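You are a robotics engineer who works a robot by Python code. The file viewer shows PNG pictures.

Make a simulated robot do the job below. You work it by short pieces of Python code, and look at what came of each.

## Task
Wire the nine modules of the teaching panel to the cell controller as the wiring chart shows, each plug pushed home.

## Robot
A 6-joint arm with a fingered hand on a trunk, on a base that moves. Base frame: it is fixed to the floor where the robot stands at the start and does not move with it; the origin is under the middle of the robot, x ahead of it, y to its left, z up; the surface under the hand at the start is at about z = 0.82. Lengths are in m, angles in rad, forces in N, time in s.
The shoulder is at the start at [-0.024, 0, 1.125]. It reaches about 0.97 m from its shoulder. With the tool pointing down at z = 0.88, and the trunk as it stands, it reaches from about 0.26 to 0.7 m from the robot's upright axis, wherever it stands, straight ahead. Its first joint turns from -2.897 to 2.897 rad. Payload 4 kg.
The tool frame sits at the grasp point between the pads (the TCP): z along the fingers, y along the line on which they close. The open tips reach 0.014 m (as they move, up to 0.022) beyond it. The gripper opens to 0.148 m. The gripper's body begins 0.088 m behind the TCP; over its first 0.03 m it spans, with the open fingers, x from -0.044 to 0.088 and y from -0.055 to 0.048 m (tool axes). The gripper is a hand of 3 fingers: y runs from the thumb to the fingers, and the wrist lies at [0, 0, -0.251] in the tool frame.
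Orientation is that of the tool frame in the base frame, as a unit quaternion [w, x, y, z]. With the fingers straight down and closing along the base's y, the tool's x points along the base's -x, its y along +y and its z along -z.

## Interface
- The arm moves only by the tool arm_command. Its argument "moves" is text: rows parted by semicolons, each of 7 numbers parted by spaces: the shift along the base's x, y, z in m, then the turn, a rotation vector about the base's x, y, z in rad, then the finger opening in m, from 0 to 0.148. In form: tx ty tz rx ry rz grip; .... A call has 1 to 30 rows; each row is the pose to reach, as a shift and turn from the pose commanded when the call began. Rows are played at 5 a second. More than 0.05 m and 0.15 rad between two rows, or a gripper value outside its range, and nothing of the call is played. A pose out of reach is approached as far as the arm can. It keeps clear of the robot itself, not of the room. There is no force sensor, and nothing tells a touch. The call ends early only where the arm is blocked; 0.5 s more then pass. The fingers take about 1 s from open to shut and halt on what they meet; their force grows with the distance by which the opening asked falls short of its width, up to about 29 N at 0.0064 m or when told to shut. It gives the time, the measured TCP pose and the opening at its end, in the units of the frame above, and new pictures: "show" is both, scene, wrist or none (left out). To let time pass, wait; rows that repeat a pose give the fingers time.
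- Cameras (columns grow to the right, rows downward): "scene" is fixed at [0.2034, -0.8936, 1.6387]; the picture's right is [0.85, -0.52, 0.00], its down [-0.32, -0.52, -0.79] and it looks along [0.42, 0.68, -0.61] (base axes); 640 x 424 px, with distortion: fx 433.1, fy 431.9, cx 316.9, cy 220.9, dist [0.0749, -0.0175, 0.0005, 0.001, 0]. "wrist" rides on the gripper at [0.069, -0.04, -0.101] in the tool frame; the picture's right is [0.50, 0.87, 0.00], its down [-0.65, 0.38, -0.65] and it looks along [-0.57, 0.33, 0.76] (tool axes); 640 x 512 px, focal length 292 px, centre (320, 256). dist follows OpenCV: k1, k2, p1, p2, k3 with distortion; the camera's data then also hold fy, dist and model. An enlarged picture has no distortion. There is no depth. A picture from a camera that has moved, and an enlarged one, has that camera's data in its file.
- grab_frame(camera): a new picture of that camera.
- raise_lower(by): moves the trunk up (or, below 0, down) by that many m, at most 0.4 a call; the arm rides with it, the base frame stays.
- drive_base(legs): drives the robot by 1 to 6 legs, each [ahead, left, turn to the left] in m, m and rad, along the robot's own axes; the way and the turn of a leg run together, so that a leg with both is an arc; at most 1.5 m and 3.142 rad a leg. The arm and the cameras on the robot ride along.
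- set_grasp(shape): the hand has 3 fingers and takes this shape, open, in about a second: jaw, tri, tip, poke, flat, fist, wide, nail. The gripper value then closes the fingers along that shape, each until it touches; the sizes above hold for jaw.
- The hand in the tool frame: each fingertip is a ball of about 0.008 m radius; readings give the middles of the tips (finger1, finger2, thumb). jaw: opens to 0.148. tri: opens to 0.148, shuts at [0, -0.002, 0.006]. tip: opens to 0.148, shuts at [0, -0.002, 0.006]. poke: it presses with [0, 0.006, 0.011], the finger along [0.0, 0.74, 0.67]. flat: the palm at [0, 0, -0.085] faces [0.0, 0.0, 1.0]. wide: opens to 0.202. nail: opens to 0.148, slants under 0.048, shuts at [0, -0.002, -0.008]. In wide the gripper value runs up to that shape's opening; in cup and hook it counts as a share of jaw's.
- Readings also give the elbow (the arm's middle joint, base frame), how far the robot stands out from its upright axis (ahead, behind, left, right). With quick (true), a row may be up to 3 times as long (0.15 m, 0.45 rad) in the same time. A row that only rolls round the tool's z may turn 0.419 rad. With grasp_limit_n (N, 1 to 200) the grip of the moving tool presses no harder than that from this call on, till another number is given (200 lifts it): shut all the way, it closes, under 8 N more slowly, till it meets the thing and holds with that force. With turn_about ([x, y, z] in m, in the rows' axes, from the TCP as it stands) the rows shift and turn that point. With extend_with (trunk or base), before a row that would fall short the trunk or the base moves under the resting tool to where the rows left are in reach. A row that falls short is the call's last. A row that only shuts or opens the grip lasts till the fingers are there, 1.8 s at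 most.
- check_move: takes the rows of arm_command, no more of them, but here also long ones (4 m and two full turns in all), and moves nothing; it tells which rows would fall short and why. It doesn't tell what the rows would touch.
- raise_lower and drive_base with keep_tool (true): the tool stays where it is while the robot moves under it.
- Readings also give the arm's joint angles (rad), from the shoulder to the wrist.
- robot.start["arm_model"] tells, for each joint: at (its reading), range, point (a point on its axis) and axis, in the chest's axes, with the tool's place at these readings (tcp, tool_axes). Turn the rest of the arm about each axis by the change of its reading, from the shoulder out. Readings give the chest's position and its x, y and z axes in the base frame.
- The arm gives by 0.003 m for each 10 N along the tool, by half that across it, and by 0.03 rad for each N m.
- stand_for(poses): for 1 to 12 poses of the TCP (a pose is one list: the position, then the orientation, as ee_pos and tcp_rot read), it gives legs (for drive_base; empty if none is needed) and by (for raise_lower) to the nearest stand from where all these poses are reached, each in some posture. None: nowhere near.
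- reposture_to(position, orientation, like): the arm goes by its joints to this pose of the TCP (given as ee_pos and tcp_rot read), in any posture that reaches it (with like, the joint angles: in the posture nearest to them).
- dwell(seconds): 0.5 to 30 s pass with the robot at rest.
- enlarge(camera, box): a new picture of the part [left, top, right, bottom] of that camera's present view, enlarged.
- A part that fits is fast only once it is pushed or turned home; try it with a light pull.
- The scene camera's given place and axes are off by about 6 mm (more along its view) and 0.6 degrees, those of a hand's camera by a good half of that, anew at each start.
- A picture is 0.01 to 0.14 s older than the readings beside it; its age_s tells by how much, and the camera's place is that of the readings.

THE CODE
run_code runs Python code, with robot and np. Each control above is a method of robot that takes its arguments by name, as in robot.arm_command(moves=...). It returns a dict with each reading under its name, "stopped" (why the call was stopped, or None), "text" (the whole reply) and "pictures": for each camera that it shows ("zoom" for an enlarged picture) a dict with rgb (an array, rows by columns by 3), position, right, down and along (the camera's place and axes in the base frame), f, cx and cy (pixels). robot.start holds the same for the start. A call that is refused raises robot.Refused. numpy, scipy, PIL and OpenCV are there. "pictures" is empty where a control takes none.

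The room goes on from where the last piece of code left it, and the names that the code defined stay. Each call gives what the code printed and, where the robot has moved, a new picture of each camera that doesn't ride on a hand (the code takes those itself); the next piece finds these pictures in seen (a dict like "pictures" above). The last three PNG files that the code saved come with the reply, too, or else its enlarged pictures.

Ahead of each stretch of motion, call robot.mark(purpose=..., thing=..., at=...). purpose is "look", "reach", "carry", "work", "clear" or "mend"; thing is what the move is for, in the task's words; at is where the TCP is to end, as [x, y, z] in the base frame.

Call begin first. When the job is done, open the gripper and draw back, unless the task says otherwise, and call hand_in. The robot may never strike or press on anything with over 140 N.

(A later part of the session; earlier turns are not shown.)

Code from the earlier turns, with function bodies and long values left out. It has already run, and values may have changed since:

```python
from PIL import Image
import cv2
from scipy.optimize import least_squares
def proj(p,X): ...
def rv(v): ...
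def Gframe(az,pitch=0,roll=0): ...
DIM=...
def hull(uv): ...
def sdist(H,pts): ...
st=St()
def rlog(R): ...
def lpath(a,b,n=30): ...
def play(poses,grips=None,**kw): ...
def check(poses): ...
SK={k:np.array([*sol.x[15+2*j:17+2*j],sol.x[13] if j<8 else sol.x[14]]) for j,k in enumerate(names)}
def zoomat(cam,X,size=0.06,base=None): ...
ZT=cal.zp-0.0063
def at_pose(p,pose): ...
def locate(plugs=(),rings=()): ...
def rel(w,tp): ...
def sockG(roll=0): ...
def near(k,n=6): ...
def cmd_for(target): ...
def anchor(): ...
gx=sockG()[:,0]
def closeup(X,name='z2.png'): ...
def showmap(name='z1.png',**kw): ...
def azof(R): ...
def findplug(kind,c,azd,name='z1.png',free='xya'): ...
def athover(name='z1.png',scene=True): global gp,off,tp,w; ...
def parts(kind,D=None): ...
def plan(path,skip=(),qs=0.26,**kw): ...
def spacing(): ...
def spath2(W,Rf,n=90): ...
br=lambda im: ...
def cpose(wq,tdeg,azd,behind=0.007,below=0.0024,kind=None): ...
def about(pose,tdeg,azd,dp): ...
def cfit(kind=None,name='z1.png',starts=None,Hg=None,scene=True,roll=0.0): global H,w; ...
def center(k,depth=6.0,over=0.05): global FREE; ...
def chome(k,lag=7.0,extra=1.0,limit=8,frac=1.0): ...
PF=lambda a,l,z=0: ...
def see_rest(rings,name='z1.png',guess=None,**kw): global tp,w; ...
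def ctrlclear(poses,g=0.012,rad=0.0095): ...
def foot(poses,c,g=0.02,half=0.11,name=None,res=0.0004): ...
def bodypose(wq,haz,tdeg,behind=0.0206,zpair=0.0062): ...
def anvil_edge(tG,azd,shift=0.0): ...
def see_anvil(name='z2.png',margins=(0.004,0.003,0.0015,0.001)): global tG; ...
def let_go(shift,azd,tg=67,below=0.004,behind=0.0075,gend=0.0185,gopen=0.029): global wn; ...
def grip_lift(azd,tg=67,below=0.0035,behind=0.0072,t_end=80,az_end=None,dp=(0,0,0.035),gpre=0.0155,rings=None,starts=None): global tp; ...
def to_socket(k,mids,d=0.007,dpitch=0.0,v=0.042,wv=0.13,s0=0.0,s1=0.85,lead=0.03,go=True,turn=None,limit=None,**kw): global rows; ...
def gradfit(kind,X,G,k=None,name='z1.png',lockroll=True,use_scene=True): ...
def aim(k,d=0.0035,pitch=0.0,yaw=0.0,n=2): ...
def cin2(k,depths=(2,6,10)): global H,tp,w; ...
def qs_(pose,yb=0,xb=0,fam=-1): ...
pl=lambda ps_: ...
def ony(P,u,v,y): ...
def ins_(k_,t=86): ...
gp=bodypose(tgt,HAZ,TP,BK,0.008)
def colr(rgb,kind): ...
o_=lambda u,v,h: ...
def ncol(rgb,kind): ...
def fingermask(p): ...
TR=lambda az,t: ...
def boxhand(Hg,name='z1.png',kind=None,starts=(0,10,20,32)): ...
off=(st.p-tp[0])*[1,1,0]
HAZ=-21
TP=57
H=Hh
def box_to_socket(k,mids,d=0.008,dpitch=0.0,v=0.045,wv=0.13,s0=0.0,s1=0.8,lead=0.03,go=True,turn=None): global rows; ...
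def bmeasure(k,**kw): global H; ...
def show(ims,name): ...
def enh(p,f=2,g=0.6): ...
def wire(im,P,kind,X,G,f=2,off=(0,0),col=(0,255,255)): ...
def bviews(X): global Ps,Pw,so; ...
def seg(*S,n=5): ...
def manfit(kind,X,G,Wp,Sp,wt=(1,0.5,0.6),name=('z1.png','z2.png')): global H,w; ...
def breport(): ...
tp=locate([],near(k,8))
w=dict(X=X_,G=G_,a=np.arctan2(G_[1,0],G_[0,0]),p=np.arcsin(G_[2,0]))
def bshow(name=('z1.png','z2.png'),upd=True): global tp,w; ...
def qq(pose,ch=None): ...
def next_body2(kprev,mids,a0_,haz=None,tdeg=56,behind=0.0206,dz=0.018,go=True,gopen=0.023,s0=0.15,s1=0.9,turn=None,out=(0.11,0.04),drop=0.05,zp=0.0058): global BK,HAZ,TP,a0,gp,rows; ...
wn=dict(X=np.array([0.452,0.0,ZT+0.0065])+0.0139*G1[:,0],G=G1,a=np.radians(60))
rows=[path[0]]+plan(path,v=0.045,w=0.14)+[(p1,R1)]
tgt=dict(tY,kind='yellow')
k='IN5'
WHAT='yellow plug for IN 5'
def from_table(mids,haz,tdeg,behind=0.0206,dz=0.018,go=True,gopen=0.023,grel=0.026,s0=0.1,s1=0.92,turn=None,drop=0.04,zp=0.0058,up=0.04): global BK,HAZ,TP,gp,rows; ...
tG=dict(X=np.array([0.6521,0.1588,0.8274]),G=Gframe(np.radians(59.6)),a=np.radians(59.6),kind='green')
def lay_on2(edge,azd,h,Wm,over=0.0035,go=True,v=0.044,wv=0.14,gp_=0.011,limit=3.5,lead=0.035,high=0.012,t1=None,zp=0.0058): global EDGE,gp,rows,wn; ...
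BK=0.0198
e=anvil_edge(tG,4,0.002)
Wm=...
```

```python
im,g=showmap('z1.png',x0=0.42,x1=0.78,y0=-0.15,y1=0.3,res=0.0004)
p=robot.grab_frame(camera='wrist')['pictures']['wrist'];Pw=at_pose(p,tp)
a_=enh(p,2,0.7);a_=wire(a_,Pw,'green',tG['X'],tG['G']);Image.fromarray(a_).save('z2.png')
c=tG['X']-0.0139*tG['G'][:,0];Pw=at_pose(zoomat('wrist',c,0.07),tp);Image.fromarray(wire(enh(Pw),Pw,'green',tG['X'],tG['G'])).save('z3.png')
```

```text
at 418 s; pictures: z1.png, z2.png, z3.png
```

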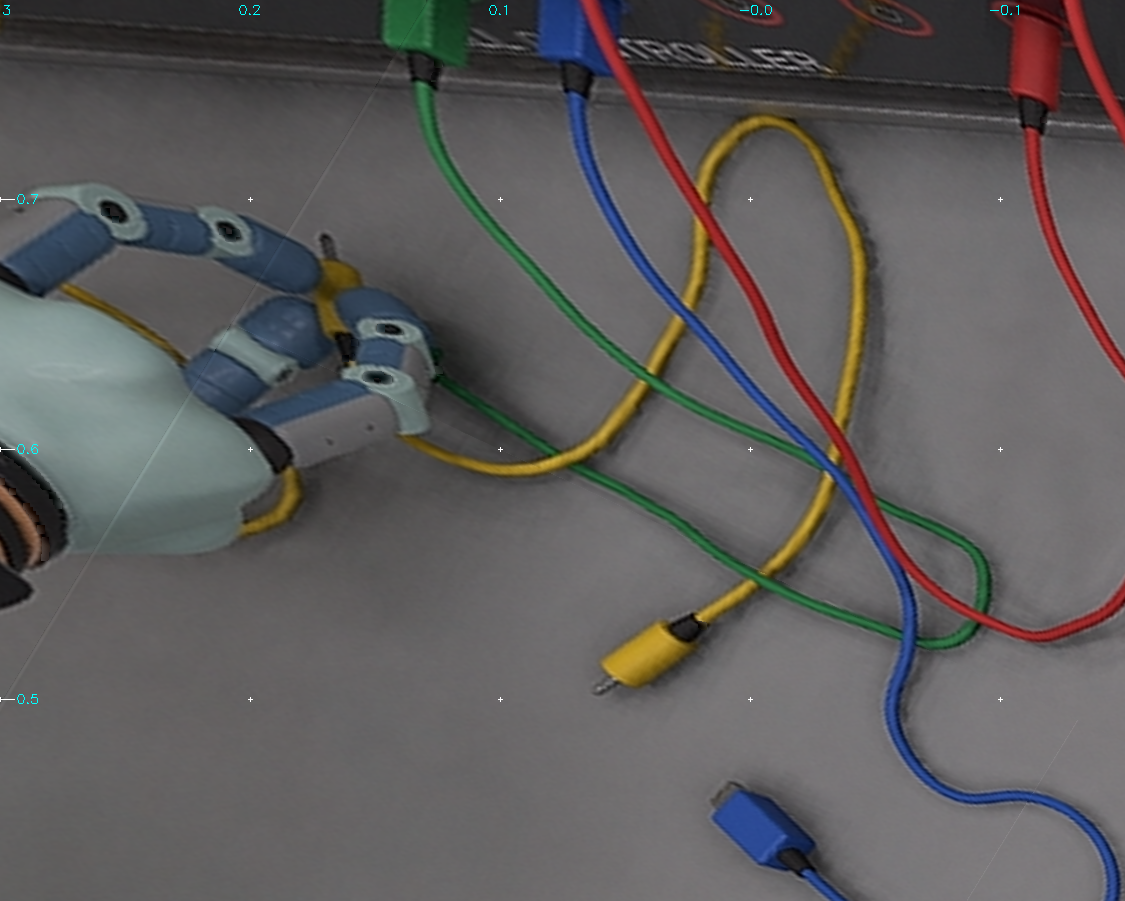

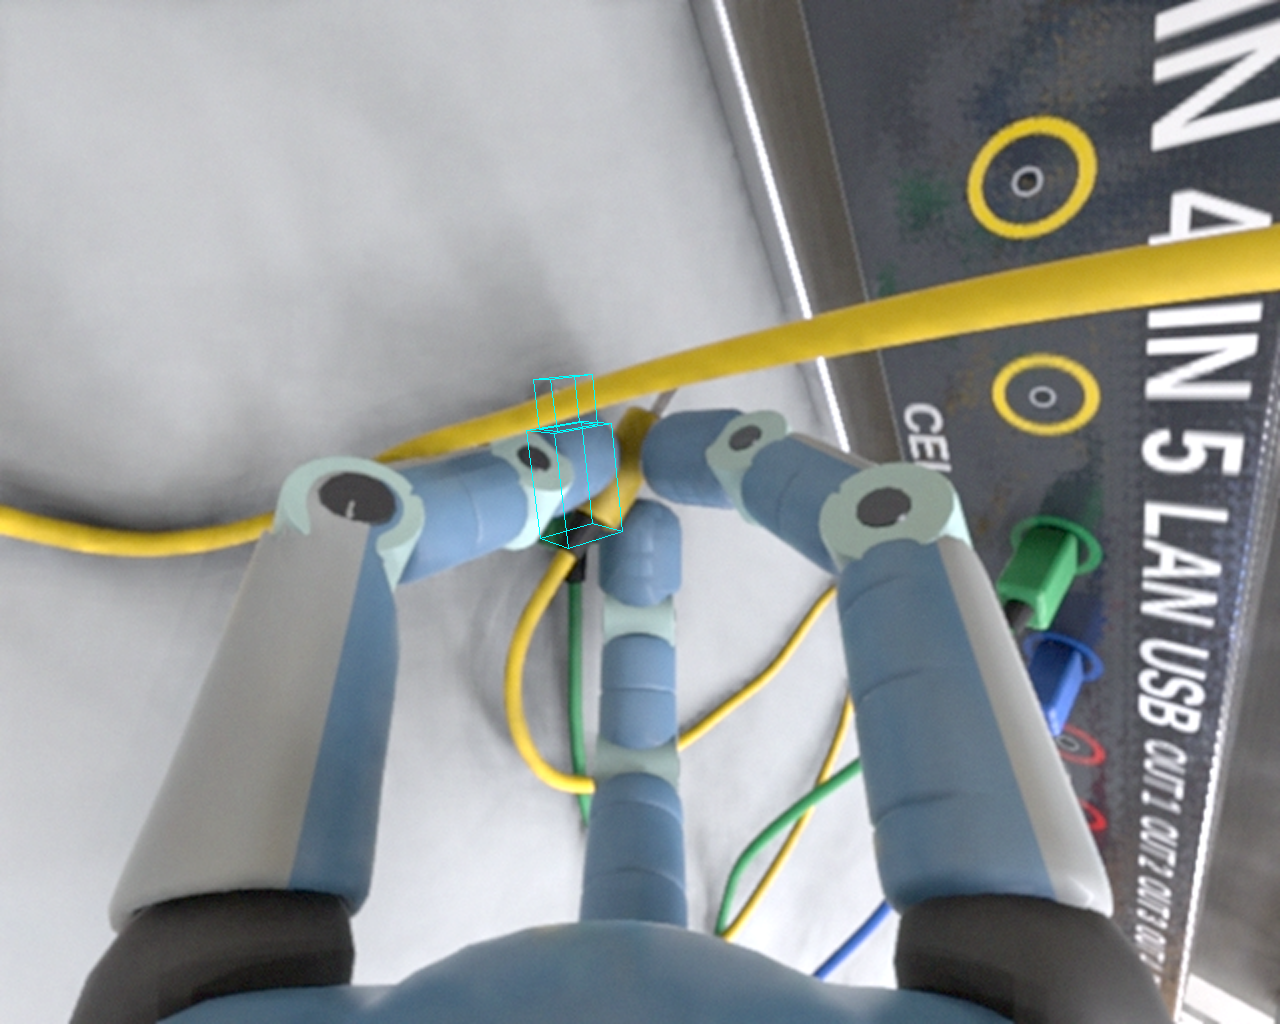

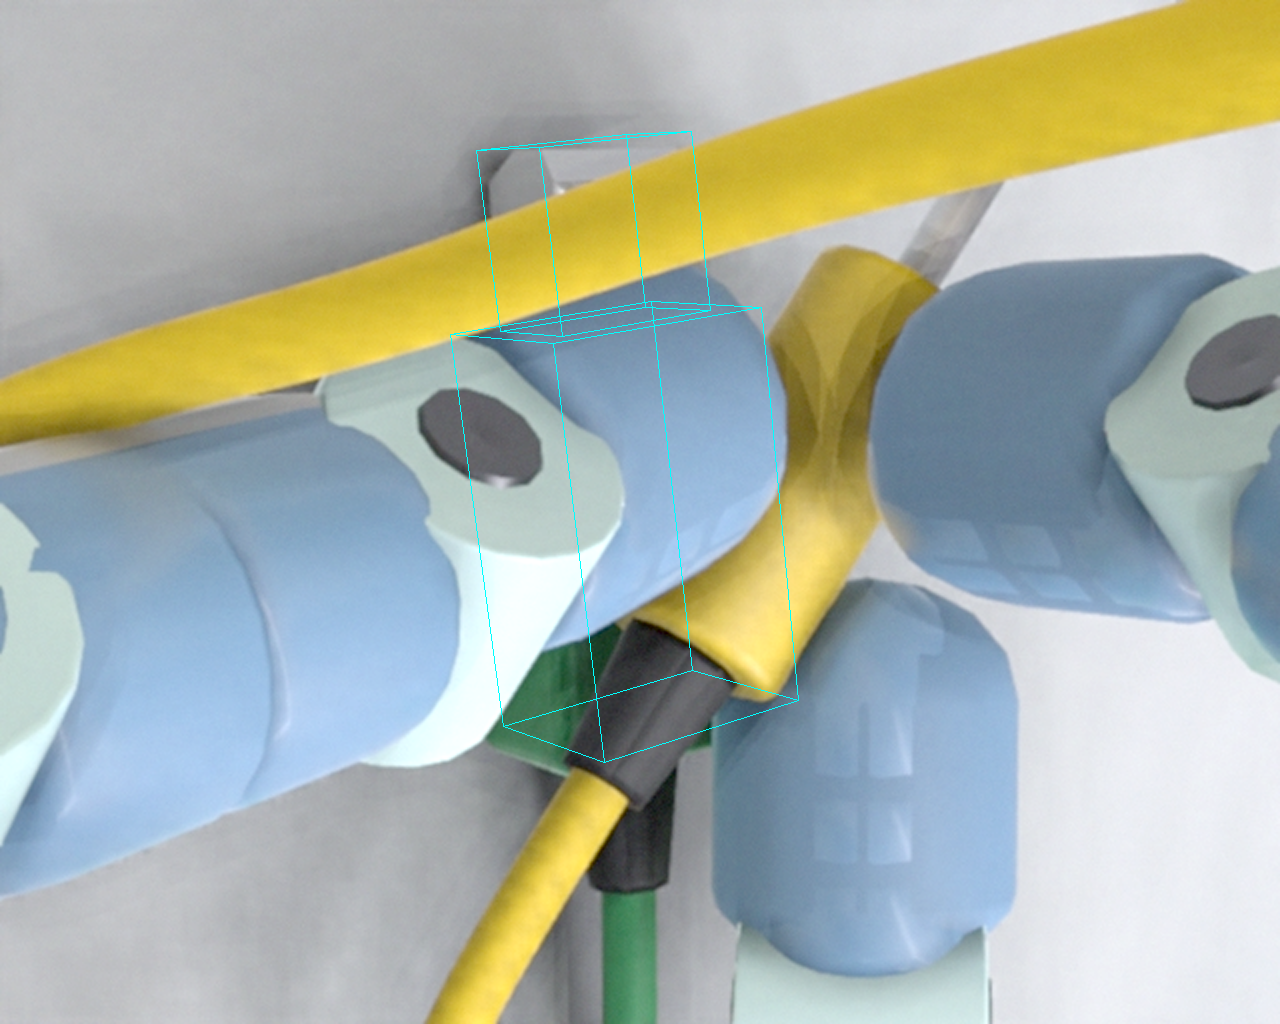

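```python
def anvfit(tA,Pw,Wp,name='z2.png'):
    kind=tA['kind'];B=parts(kind);X,G=tA['X'],tA['G'];get=lambda x:(X+G@np.r_[x[:2],0],G@rv([0,0,x[2]]));E=[q/2 for q in Wp]
    def f(x):
        X_,G_=get(x);sc=Pw['f']/((X_-Pw['position'])@Pw['along'])
        return np.concatenate([sdist(hull(proj(Pw,X_+q_@G_.T)),ee)/sc*1000 for q_,ee in zip(B,E) if len(ee)]+[x/np.r_[0.005,0.005,0.2]*0.2])
    s=least_squares(f,np.zeros(3),loss='soft_l1',f_scale=0.2,x_scale=[0.001,0.001,0.04]);X_,G_=get(s.x);o=dict(X=X_,G=G_,a=np.arctan2(G_[1,0],G_[0,0]),kind=kind)
    im=wire(enh(Pw),Pw,kind,X_,G_)
    for q_ in B[2:]: cv2.polylines(im,[(hull(proj(Pw,X_+q_@G_.T))*2).astype(np.int32)],True,(0,255,255),1)
    Image.fromarray(im).save(name);print(X_,np.degrees(o['a']),'res %.2f'%np.median(np.abs(s.fun)));return o
tG2=anvfit(tG,Pw,[seg((495,748),(560,772),(685,750),(708,744)),seg((490,190),(491,212),(560,148),(670,148)),seg((676,780),(668,875),(592,880),(594,868)),seg((603,900),(604,1000),(656,900),(658,1000))])
c=tG2['X']-0.0139*tG2['G'][:,0];print(c,[np.round((w['X']-s_*w['G'][:,0]-c)@tG2['G']*1000,1) for s_ in(0,0.028)])
```

```text
[0.6512 0.1579 0.8274] 54.783836428970666 res 0.09
[0.6432 0.1465 0.8274] [array([ 15.8, -15.7,  12.6]), array([-5.2,  2.8, 12.5])]
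at 418 s; pictures: z2.png
```

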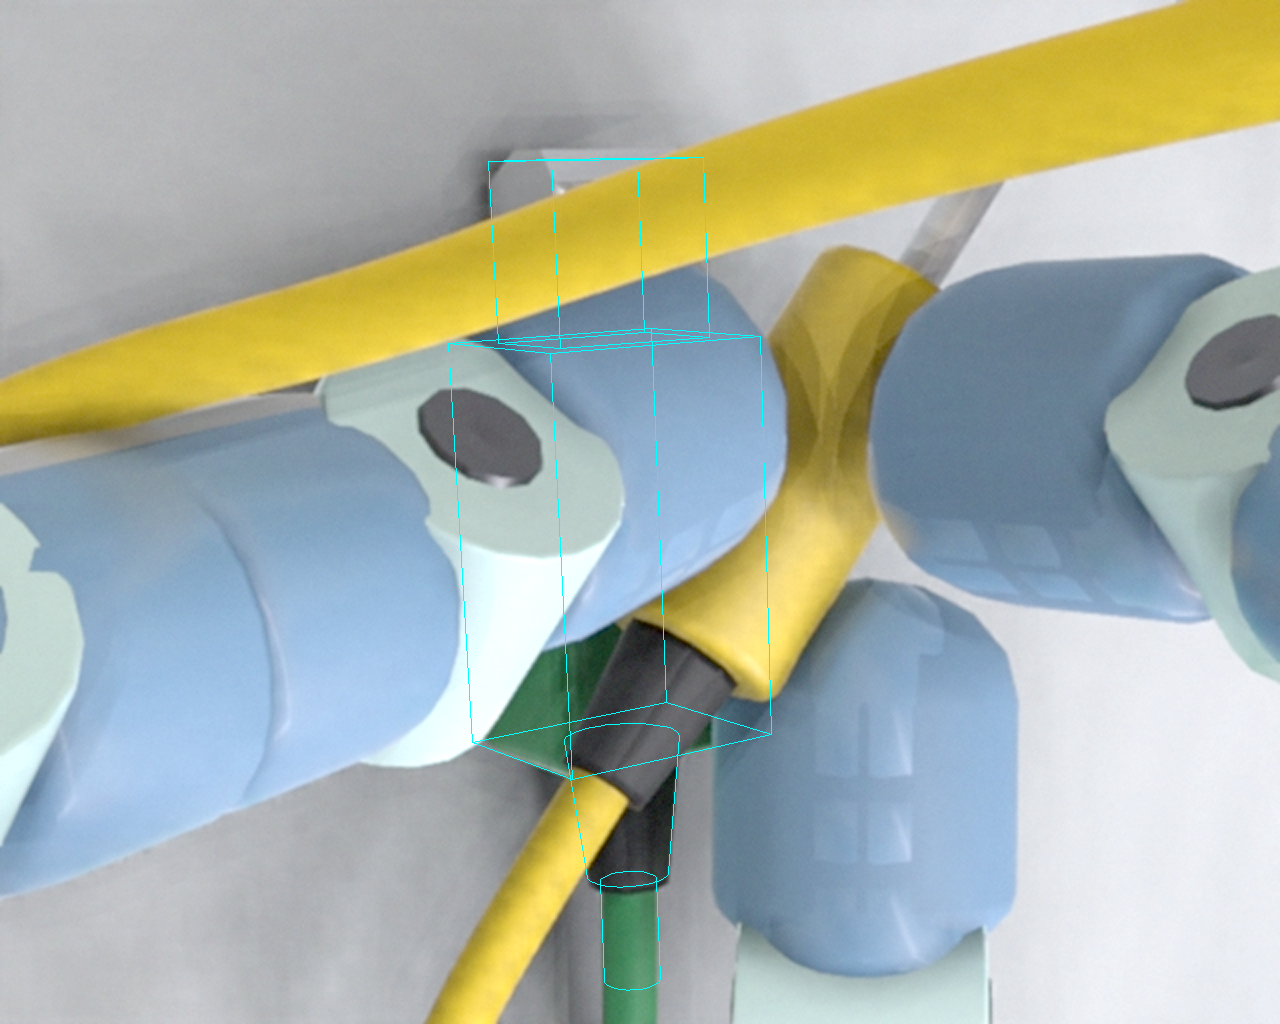

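```python
tG=tG2
def shift_rest(azd,sh,lift=0.0012,dT=0):
    """slide/turn the pinched plug so that its shoulder is at sh (world xy) and it heads azd"""
    global wn
    L=DIM[tgt['kind']]['L'];anchor();s0=w['X']-L*w['G'][:,0];da=np.radians(azd)-w['a'];d_=np.r_[sh[:2]-s0[:2],0];n=max(2,int(np.ceil(abs(da)/0.125)));out=[]
    for s_ in np.linspace(0,1,n+1)[1:]:
        Rr=rv([0,0,da*s_]);out.append(cmd_for((s0+d_*s_+Rr@(tp[0]-s0)+[0,0,lift*(s_<0.99)],Rr@tp[1])))
    G1=Gframe(np.radians(azd));wn=dict(X=s0+d_+L*G1[:,0],G=G1,a=np.radians(azd))
    c_=check(out).split('\n')[0];print(c_)
    if 'every row' in c_: r=play(out);print(r['fingertips'],'spacing %.1f'%spacing())
robot.mark(purpose='carry',thing=WHAT+': rest it with its tail free to regrip',at=[0.638,0.139,0.85])
shift_rest(46,c+tG['G']@np.array([-0.0165,-0.0003,0]))
see_rest(['IN5','IN4','IN2','GOALB','PENDANT']);print([np.round((w['X']-s_*w['G'][:,0]-c)@tG['G']*1000,1) for s_ in(0,0.028)])
Pw=at_pose(zoomat('wrist',c,0.09),tp);Image.fromarray(wire(enh(Pw),Pw,'green',tG['X'],tG['G'])).save('z2.png')
im,g=showmap('z3.png',x0=0.42,x1=0.78,y0=-0.15,y1=0.3,res=0.0006)
```

```text
every row is in reach
t 419.7 stopped: None pos [0.6362 0.1376 0.8496] err mm [ 0.3 -2.5 -0.1] deg [-0.02  0.01  0.23] gap 0.0147 q [26, 46, 0, 104, -85, -45, 93]
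[[0.0092, 0.0053, 0.0037], [-0.0114, 0.0084, 0.0046], [0.0001, -0.0134, 0.005]] spacing 24.7
true [0.6364 0.1382 0.8514] true-cmd mm [ 0.48 -1.92  1.68] [0.06 0.01 0.24] 2
scores [107, 107, 105, 104, 96] front [0.6534 0.1528 0.8399] az 46.0 pitch 0.4 roll 0.8 shoulder in panel frame [-112.3  109.1   18.8]
tips rel plug mm [[-12.4, 0.8, 17.0], [-24.7, -10.6, 4.6], [-21.1, 13.8, 3.2]]
[array([11. , -4.7, 12.5]), array([-16.7,  -0.4,  12.3])]
at 420 s; pictures: scene, z1.png, z2.png, z3.png
```

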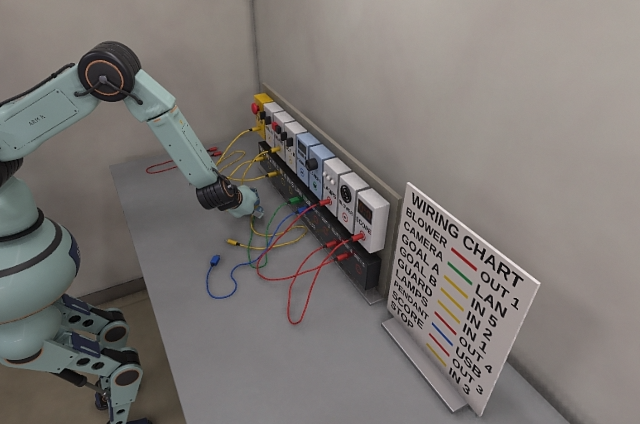

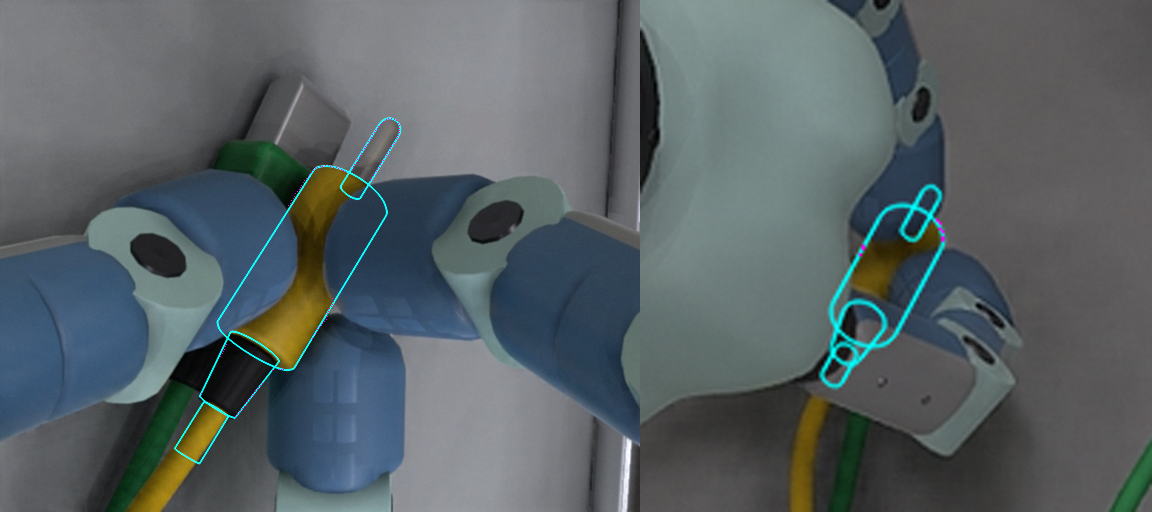

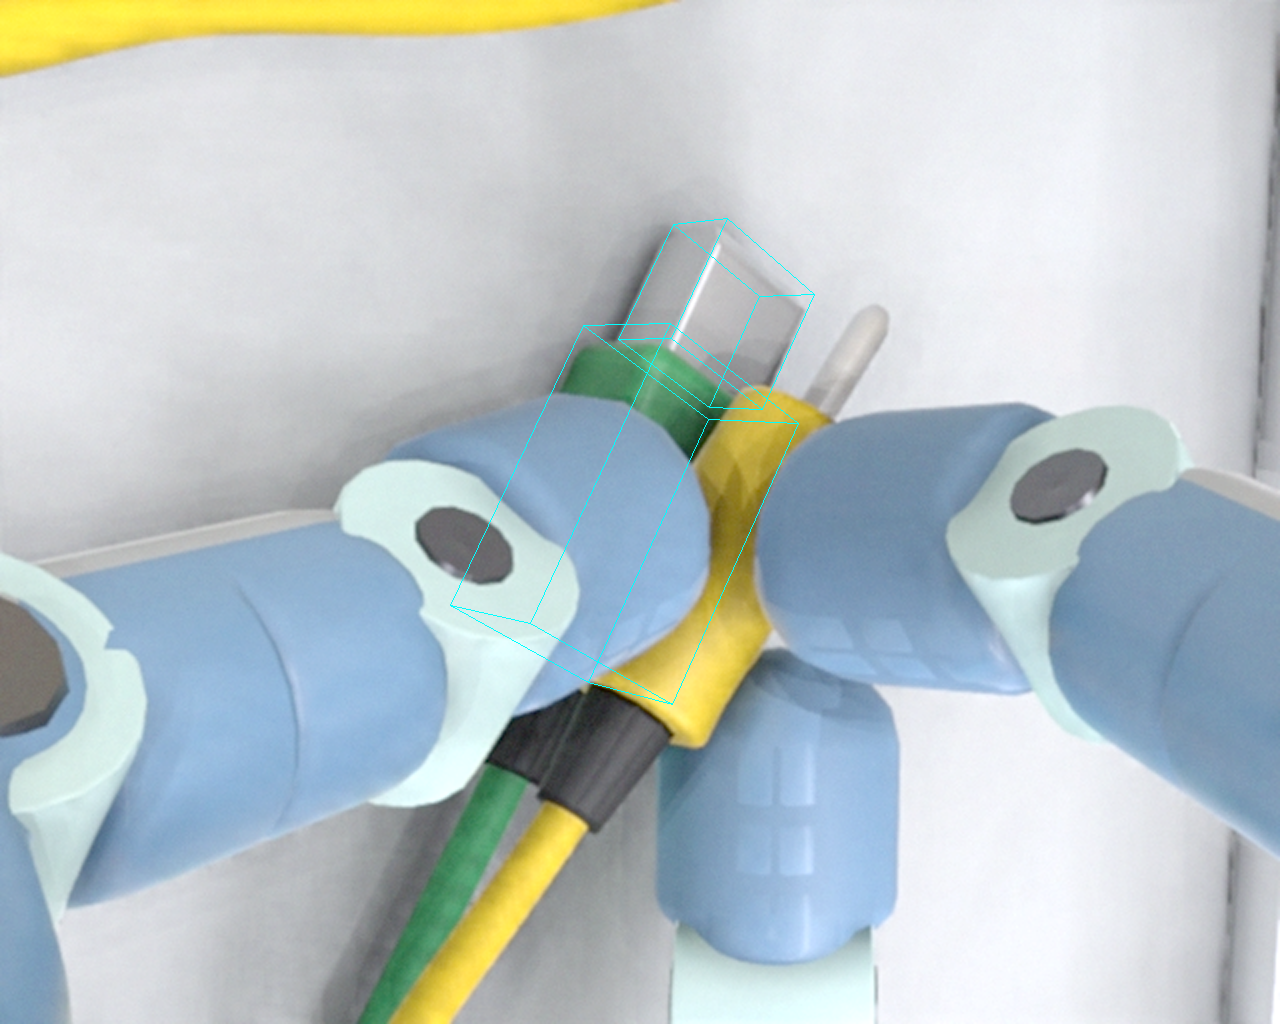

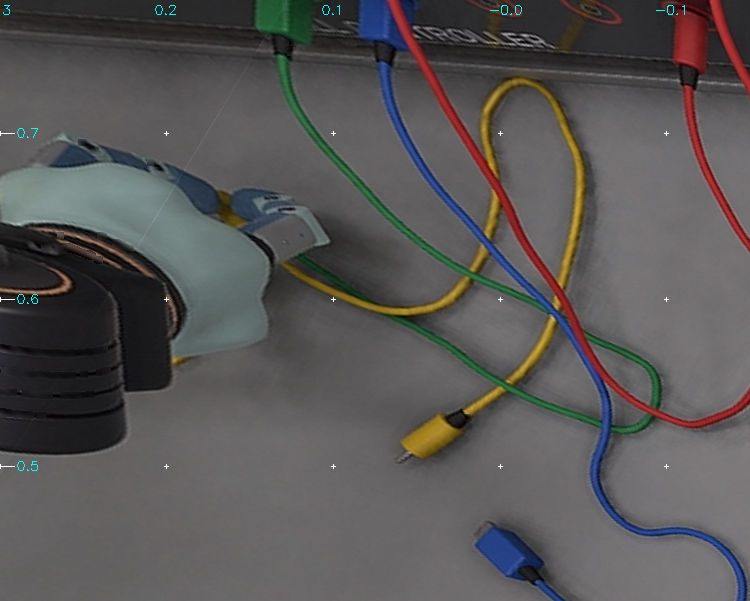

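```python
let_go([0,0,0],52,tg=65)
see_rest(['IN5','IN4','IN2','GOALB','PENDANT'],starts=[(0,0),(0,12),(0,24),(6,6),(0,-8)]);print([np.round((w['X']-s_*w['G'][:,0]-c)@tG['G']*1000,1) for s_ in(0,0.028)])
Pw=at_pose(zoomat('wrist',c,0.09),tp);Image.fromarray(wire(enh(Pw),Pw,'green',tG['X'],tG['G'])).save('z2.png')
```

```text
t 422.4 stopped: None pos [0.6274 0.1255 0.843 ] err mm [ 0.5 -1.9  0.9] deg [ 0.12 -0.13 -0.13] gap 0.0193 q [33, 59, 0, 90, -94, -69, 86]
[[0.0142, 0.0086, 0.0042], [-0.0141, 0.0078, 0.0052], [-0.0009, -0.0172, 0.0052]]
true [0.6275 0.1242 0.8431] true-cmd mm [ 0.68 -3.13  1.03] [-0.08 -0.12 -0.19] 3
scores [126, 125, 125, 125, 58] front [0.6524 0.154  0.8402] az 41.5 pitch -0.5 roll -0.0 shoulder in panel frame [-115.   111.7   19.6]
tips rel plug mm [[-27.7, -4.2, 16.0], [-34.7, -19.2, -7.1], [-40.0, 8.5, -8.1]]
[array([11.4, -3.2, 12.8]), array([-15.9,   3.3,  13. ])]
at 422 s; pictures: scene, z1.png, z2.png
```

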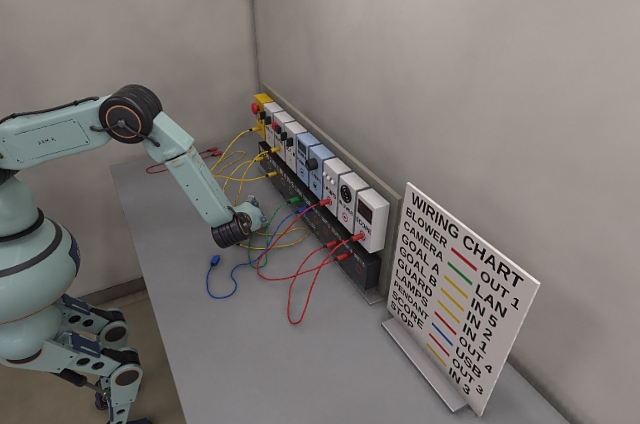

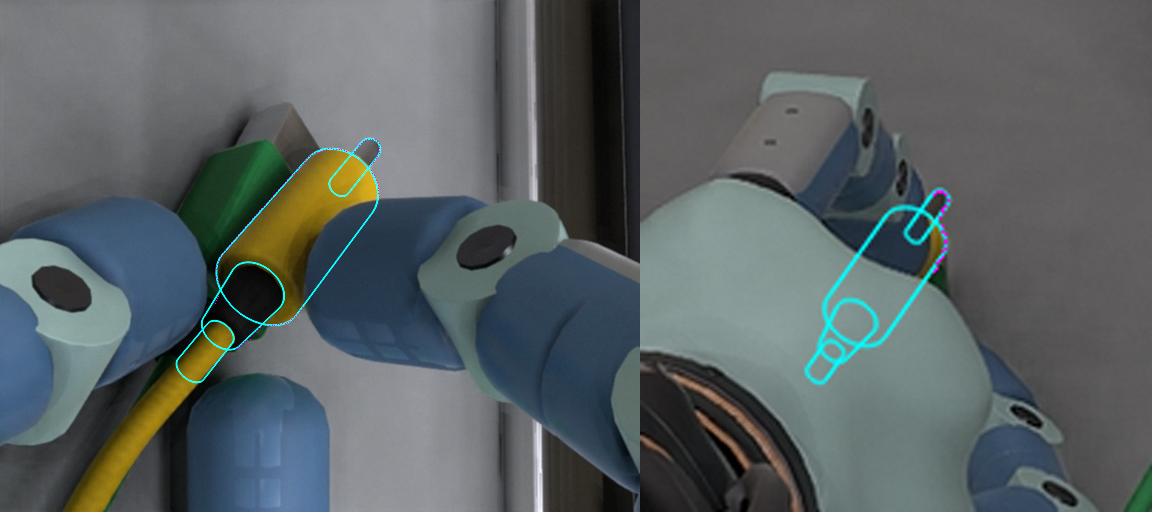

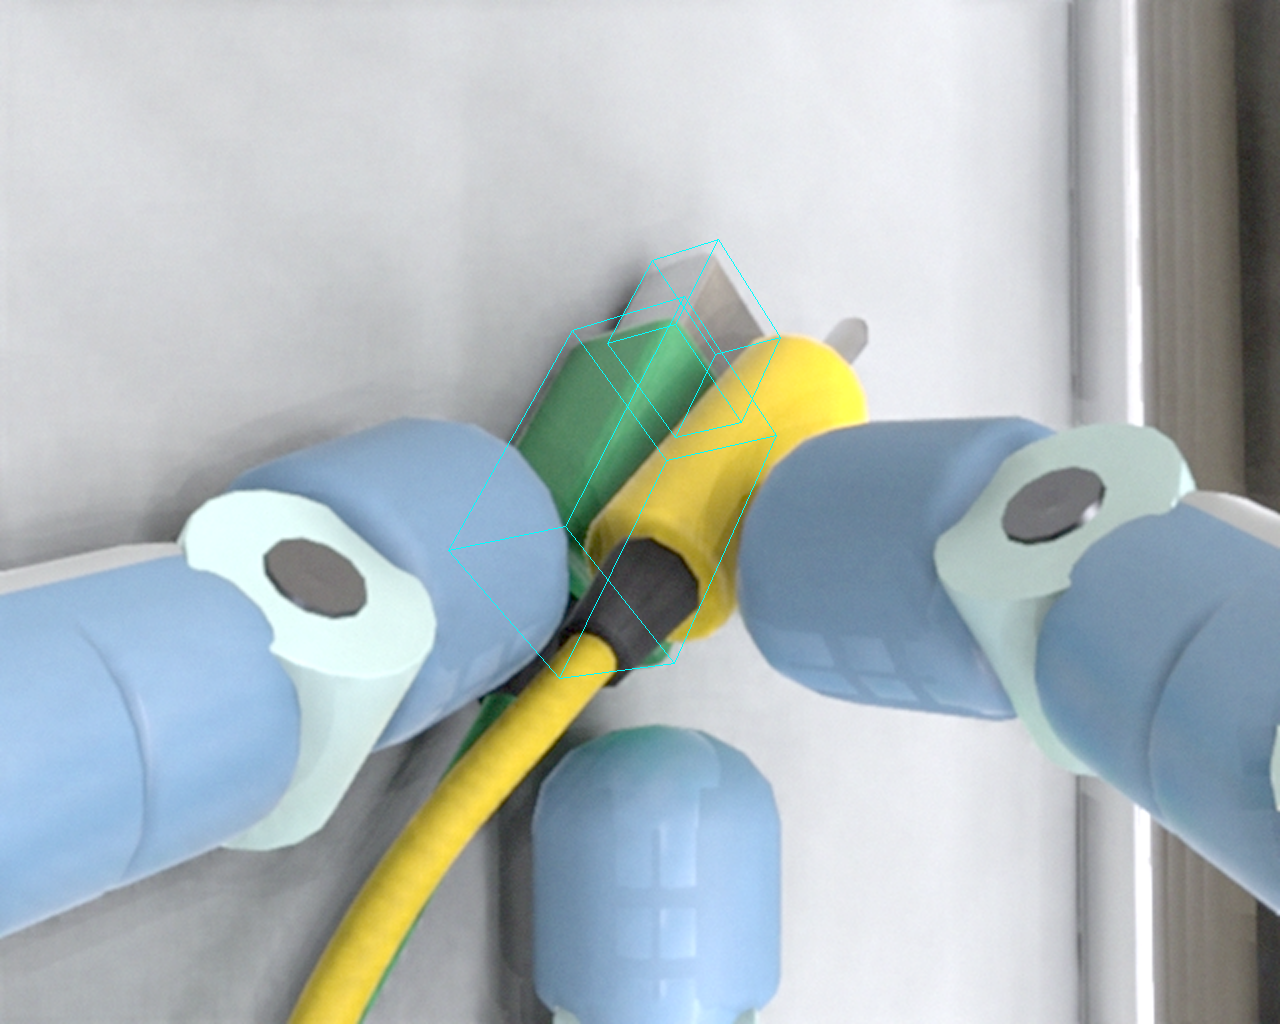

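```python
def grip_lift2(azd,tg=67,below=0.0035,behind=0.0072,t_end=80,az_end=None,dp=(0,0,0.035),gpre=0.0155,rings=None,starts=None,go=True):
    global tp
    anchor();e_=cmd_for(cpose(w,tg,azd,below=below,behind=behind));a_=(st.p.copy(),st.R.copy());n=int(np.ceil(max(np.linalg.norm(rlog(e_[1]@a_[1].T))/0.125,np.linalg.norm(e_[0]-a_[0])/0.004,1)))
    L_=lpath(a_,e_,n+1)[1:];print('adjust',np.round((e_[0]-a_[0])*1000,1),n,'rows');az_end=azd if az_end is None else az_end;dp=np.array(dp,float)
    ang=np.radians(np.hypot(t_end-tg,az_end-azd));m=int(max(3,np.ceil(ang/0.125+0.8),np.ceil(np.linalg.norm(dp)/0.03+1)));S=np.r_[0.25,1+np.arange(m-1)]/(m-1)*1.0;S=(np.arange(1,m+1)-0.7)/(m-0.7)
    U=[about(e_,tg+(t_end-tg)*s_,azd+(az_end-azd)*s_,dp*[s_*s_,s_*s_,1-(1-s_)**1.6]) for s_ in S]
    c_=check(L_+U).split('\n')[0]
    if not go or 'every row' not in c_: print(c_,[np.round(p_,3).tolist() for p_,_ in U]);return
    robot.mark(purpose='reach',thing=WHAT+': grip its strain relief',at=[float(x) for x in e_[0]])
    r=play(L_+[e_]*3,[st.g]*(n-1)+[min(st.g,gpre)]+[0.004]*3,grasp_limit_n=5);print(r['fingertips'],'spacing %.1f'%spacing())
    robot.mark(purpose='carry',thing=WHAT,at=[float(x) for x in SK[k]-0.045*gx])
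    r=play(U);print(r['fingertips'],'spacing %.1f'%spacing())
    tp=locate([],rings or near(k,8));s_=cfit(starts=starts or [(0,0),(8,0),(15,0),(8,8),(8,-8)]);closeup(w['X']-0.02*w['G'][:,0]);return s_
grip_lift2(43,65,below=0.0037,behind=0.0075,t_end=79,az_end=3,dp=(0.018,-0.016,0.045),rings=['IN5','IN4','IN2','GOALB','PENDANT'])
```

```text
adjust [-3.4  4.7  1.8] 2 rows
t 424.2 stopped: None pos [0.6228 0.1307 0.8433] err mm [-0.6 -1.3 -0.6] deg [ 0.02 -0.27  0.29] gap 0.0101 q [33, 56, 0, 99, -84, -66, 81]
[[0.0097, 0.0058, 0.0059], [-0.0104, 0.0058, 0.0052], [-0.0003, -0.0114, 0.0053]] spacing 19.9
t 426.1 stopped: None pos [0.6398 0.1162 0.8866] err mm [ 0.1 -3.  -1. ] deg [-0.2   0.03 -0.05] gap 0.0083 q [21, 53, 0, 121, -25, -81, 62]
[[0.0074, 0.004, 0.0043], [-0.0075, 0.0057, 0.0044], [-0.0003, -0.0114, 0.0053]] spacing 18.6
true [0.6409 0.1163 0.8876] true-cmd mm [ 1.2  -2.88  0.01] [-0.37  0.09 -0.09] 4
scores [106, 106, 106, 105, 105] in hand: pitch up 4.6 yaw 3.2 world az 6.1 pitch -6.5 [[60, 18, 0, 0], [53, 24, 0, 0]] sd [0.12 0.07 0.06]
tips rel plug mm [[-34.9, 1.0, 10.0], [-36.2, -7.7, -2.2], [-34.5, 10.7, -4.3]]
at 426 s; pictures: scene, z1.png, z2.png
```

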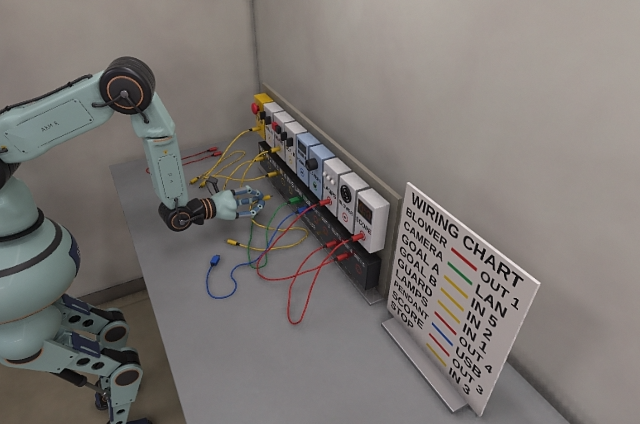

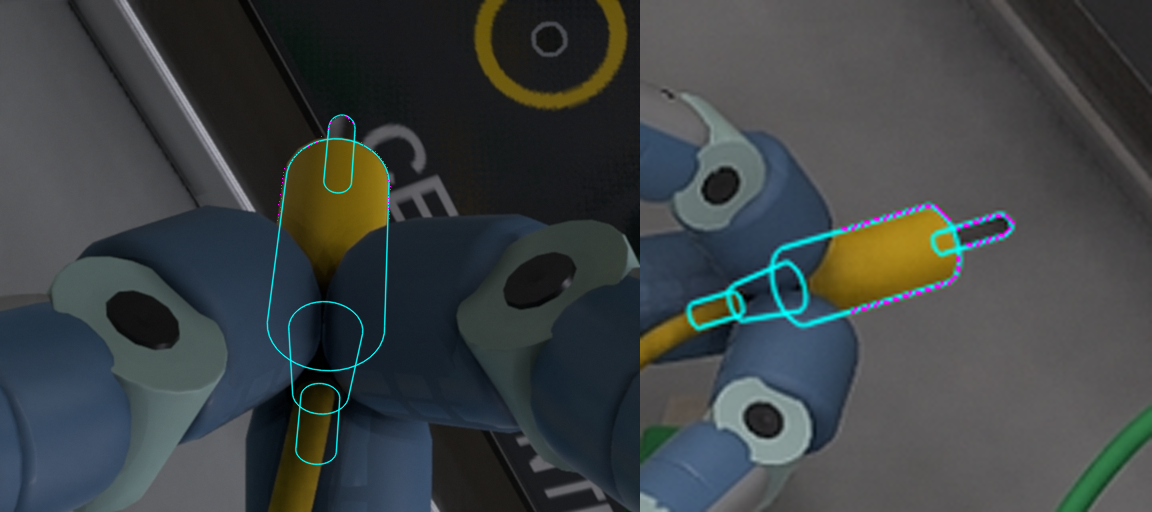

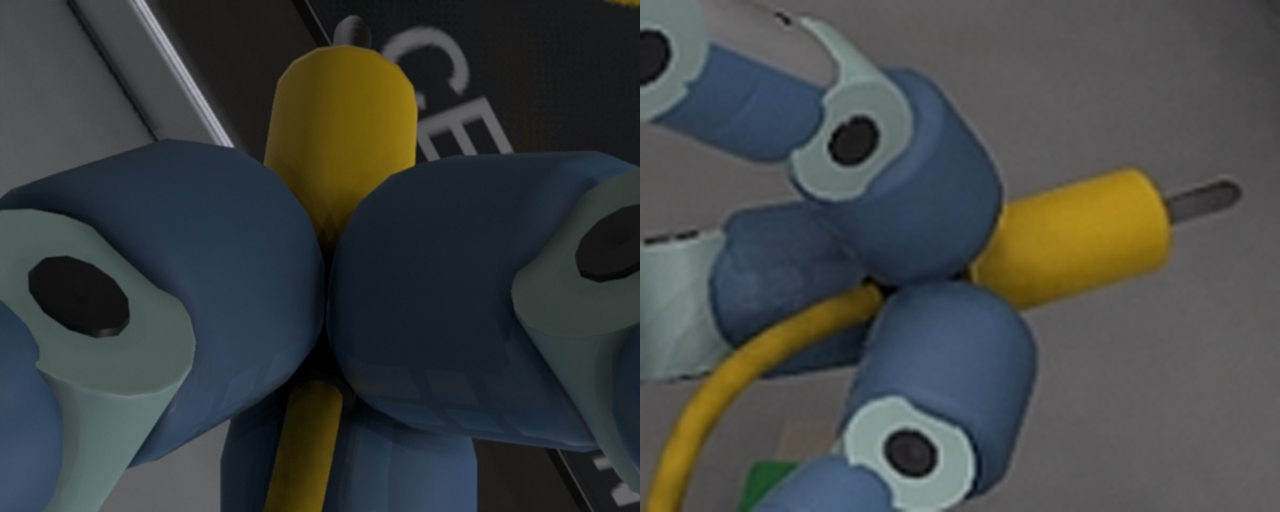

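```python
to_socket(k,[],lead=0.02,d=0.006,rings=['IN5','IN4','IN2','GOALB','PENDANT'])
```

```text
q start [21, 53, 0, 121, -24, -81, 62] end [15, 56, 0, 114, -8, -83, 64] min|q6| 81 limit margin 26 ikerr 0.0000
clear {'panel': (0.037, 'tips', 1.0), 'plugs': (0.034, 'tips', 1.0), 'table': (0.037, 'palm', 0.78)}
4 rows
every row is in reach pin to face [43. 28. 16.  7.]
t 427.5 stopped: None pos [0.6833 0.1064 0.8978] err mm [-0.4 -1.4  0.2] deg [0.16 0.01 0.01] gap 0.0083 q [15, 56, 0, 114, -8, -83, 64]
[[0.0074, 0.004, 0.0043], [-0.009, 0.0063, 0.0053], [-0.0003, -0.0114, 0.0053]] spacing 19.7
true [0.6846 0.1053 0.8984] true-cmd mm [ 0.91 -2.48  0.77] [ 0.05  0.   -0.05] 4
scores [72, 71, 71, 65, 63, -85] in hand: pitch up 4.7 yaw -0.2 world az -7.5 pitch 0.2 [[51, 14, 0, 0], [63, 24, 0, 0]] sd [0.15 0.08 0.08]
tips rel plug mm [[-35.7, -0.5, 10.2], [-35.7, -10.6, -2.9], [-35.9, 9.1, -4.1]]
TIP rel socket mm [-5.52 -0.83  0.68] front gap 19.19 roll,pitch(down+),yaw [ 1.  -0.2 -3.3] [-51.1   1.8   0.5]
at 428 s; pictures: scene, z1.png, z2.png
```

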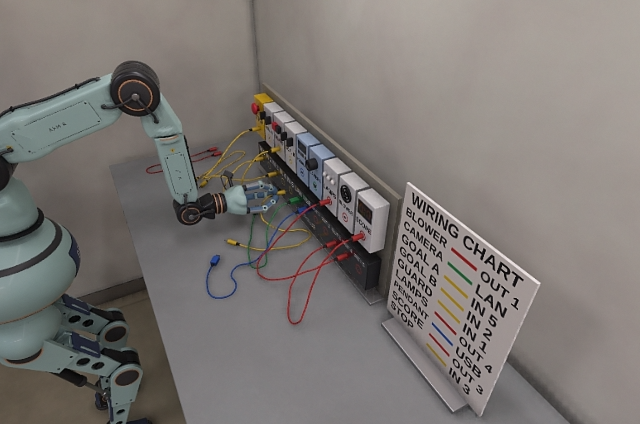

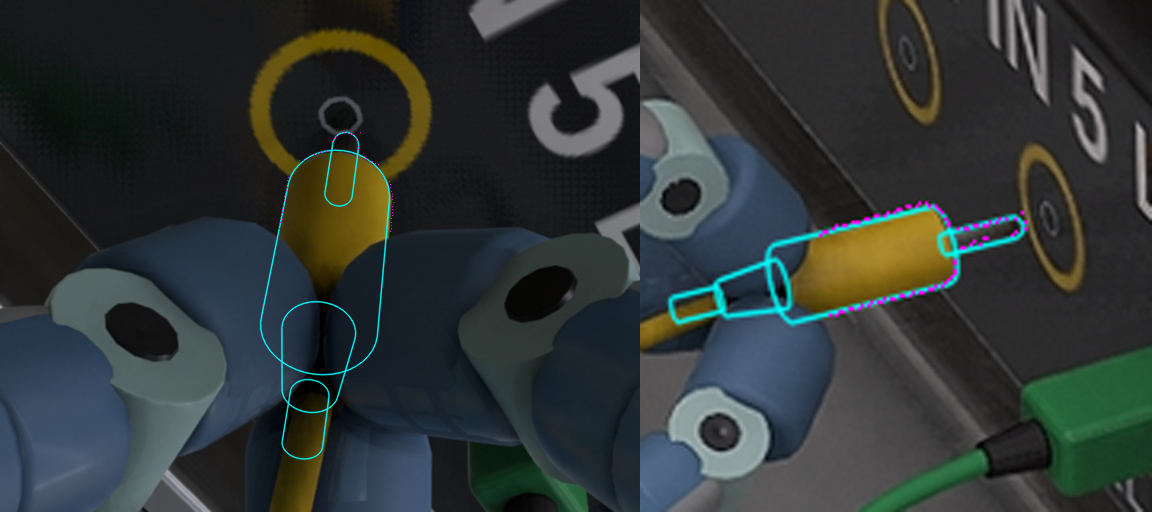

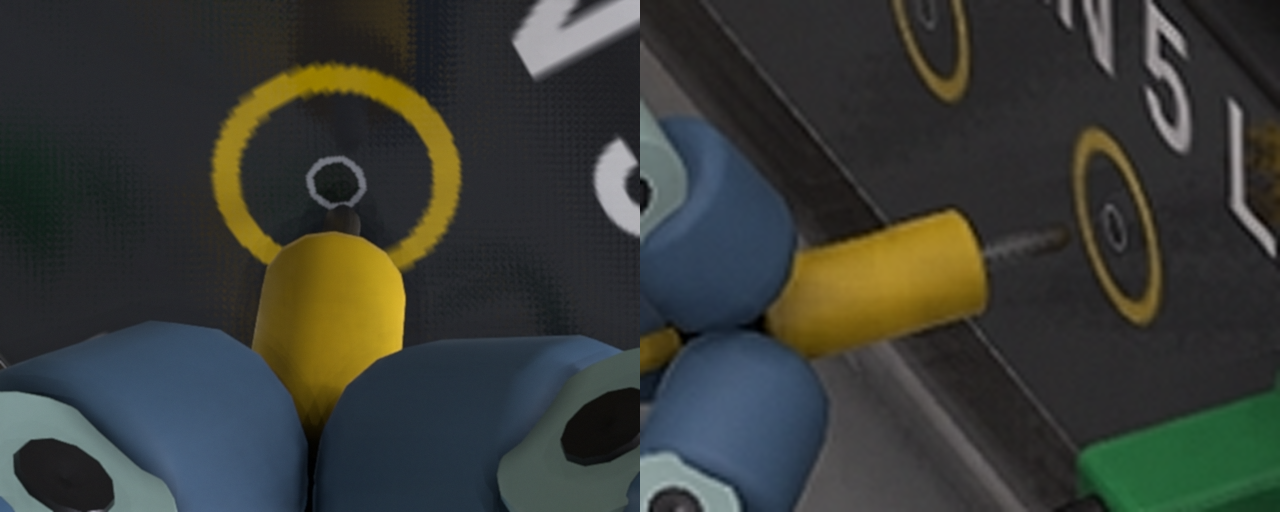

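```python
center(k,7.0)
```

```text
t 428.8 stopped: None pos [0.6948 0.1043 0.8964] err mm [-1.4 -2.6 -0.5] deg [0.   0.02 0.02] gap 0.0083 q [15, 56, 0, 112, -8, -81, 64]
[[0.0074, 0.004, 0.0043], [-0.0099, 0.0051, 0.0053], [-0.0003, -0.0114, 0.0053]]
true [0.6957 0.1049 0.8971] true-cmd mm [-0.49 -2.09  0.22] [ 0.01 -0.02 -0.06] 5
true [0.6957 0.1049 0.8971] true-cmd mm [-0.49 -2.08  0.22] [ 0.01 -0.02 -0.06] 5
yellow front [0.7353 0.1004 0.8956] az -7.5 pitch 3.0 roll 0.1 res 0.15 [[46, 0, 0, 0], [60, 0, 0, 0]] sd mm [0.2  0.23 0.16] deg [0.  1.1 1.6] {}
tips rel plug mm [[-34.4, -0.6, 11.4], [-35.3, -9.9, -3.2], [-35.3, 9.2, -2.7]]
TIP rel socket mm [ 4.78 -0.44  0.66] front gap 8.88 roll,pitch(down+),yaw [ 0.  -3.  -3.3]
lag 1.4 (array([ 4.7831, -0.4354,  0.6559]), array([-40.7792,   2.1707,  -1.7475]))
at 429 s; pictures: scene, z1.png, z2.png
```

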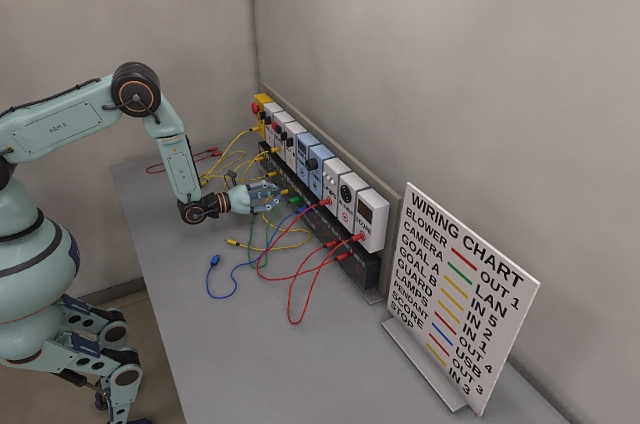

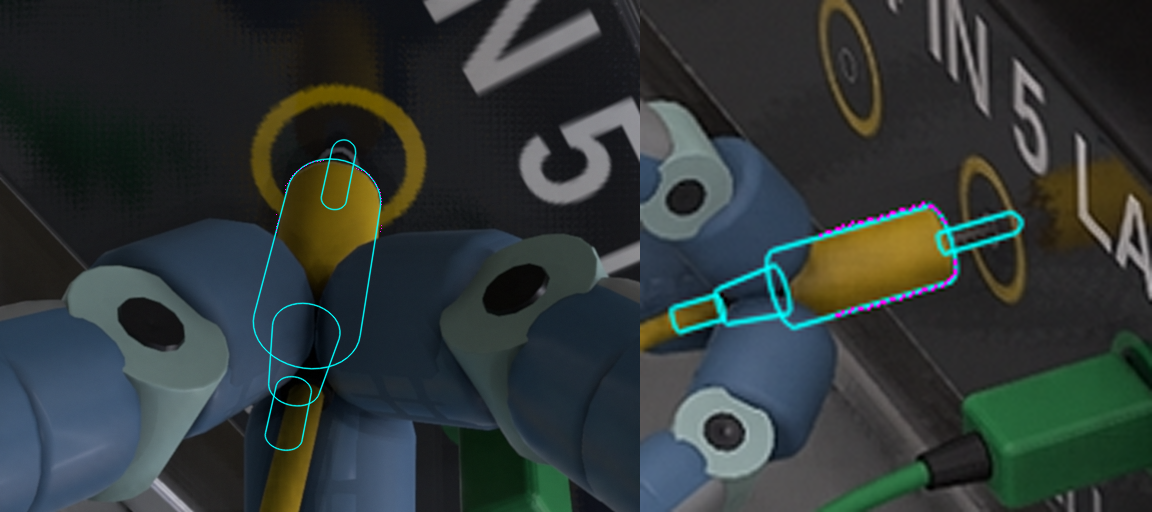

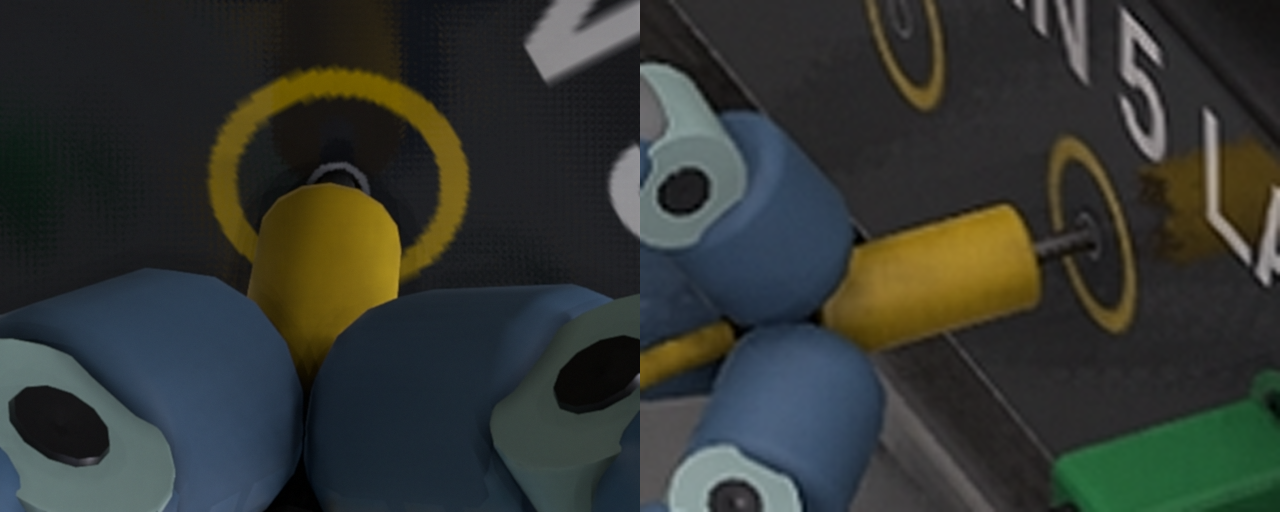

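```python
def settail(lat,z):
    """overrule a noisy fit: keep the depth, put the axis through the socket and the tail at (lat,z) mm"""
    global w,H
    kind=tgt['kind'];gap=-(w['X']-SK[k])@gx;d_=sockG()@np.array([gap+DIM[kind]['L']+0.004,-lat*0.001,-z*0.001]);d_/=np.linalg.norm(d_)
    a_,p_=np.arctan2(d_[1],d_[0]),np.arcsin(d_[2]);w=dict(X=SK[k]-gap*d_,G=Gframe(a_,p_),a=a_,p=p_);H=rel(w,tp)
settail(1.5,-0.9);st.g=0;chome(k)
```

```text
advance 15.8 tail [-1.5  0.9] side 0.2
t 430.0 stopped: None pos [0.7061 0.1033 0.8977] err mm [-5.7 -1.2 -0.1] deg [ 0.06 -0.04  0.11] gap 0.0074 q [15, 56, 0, 110, -8, -80, 64]
[[0.0058, 0.0036, 0.0042], [-0.0082, 0.0053, 0.0046], [-0.0005, -0.01, 0.005]]
true [0.7058 0.1029 0.8986] true-cmd mm [-5.97 -1.59  0.76] [ 0.05  0.01 -0.14] 5
true [0.7058 0.1029 0.8986] true-cmd mm [-5.96 -1.59  0.76] [ 0.04  0.   -0.14] 5
yellow front [0.744  0.1001 0.8961] az 1.2 pitch -0.9 roll 0.0 res 0.16 [[57, 0, 0, 0], [50, 0, 0, 0]] sd mm [0.32 0.24 0.18] deg [0.  1.4 1.9] {}
tips rel plug mm [[-33.6, 2.5, 8.5], [-35.2, -5.5, -3.0], [-32.3, 11.3, -3.6]]
TIP rel socket mm [13.42  2.05  0.19] front gap 0.22 roll,pitch(down+),yaw [-0.   0.9  5.4]
lag 6.9 (array([13.419 ,  2.0477,  0.1897]), array([-32.0721,  -2.257 ,   0.9154]))
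at 430 s; pictures: scene, z1.png, z2.png
```

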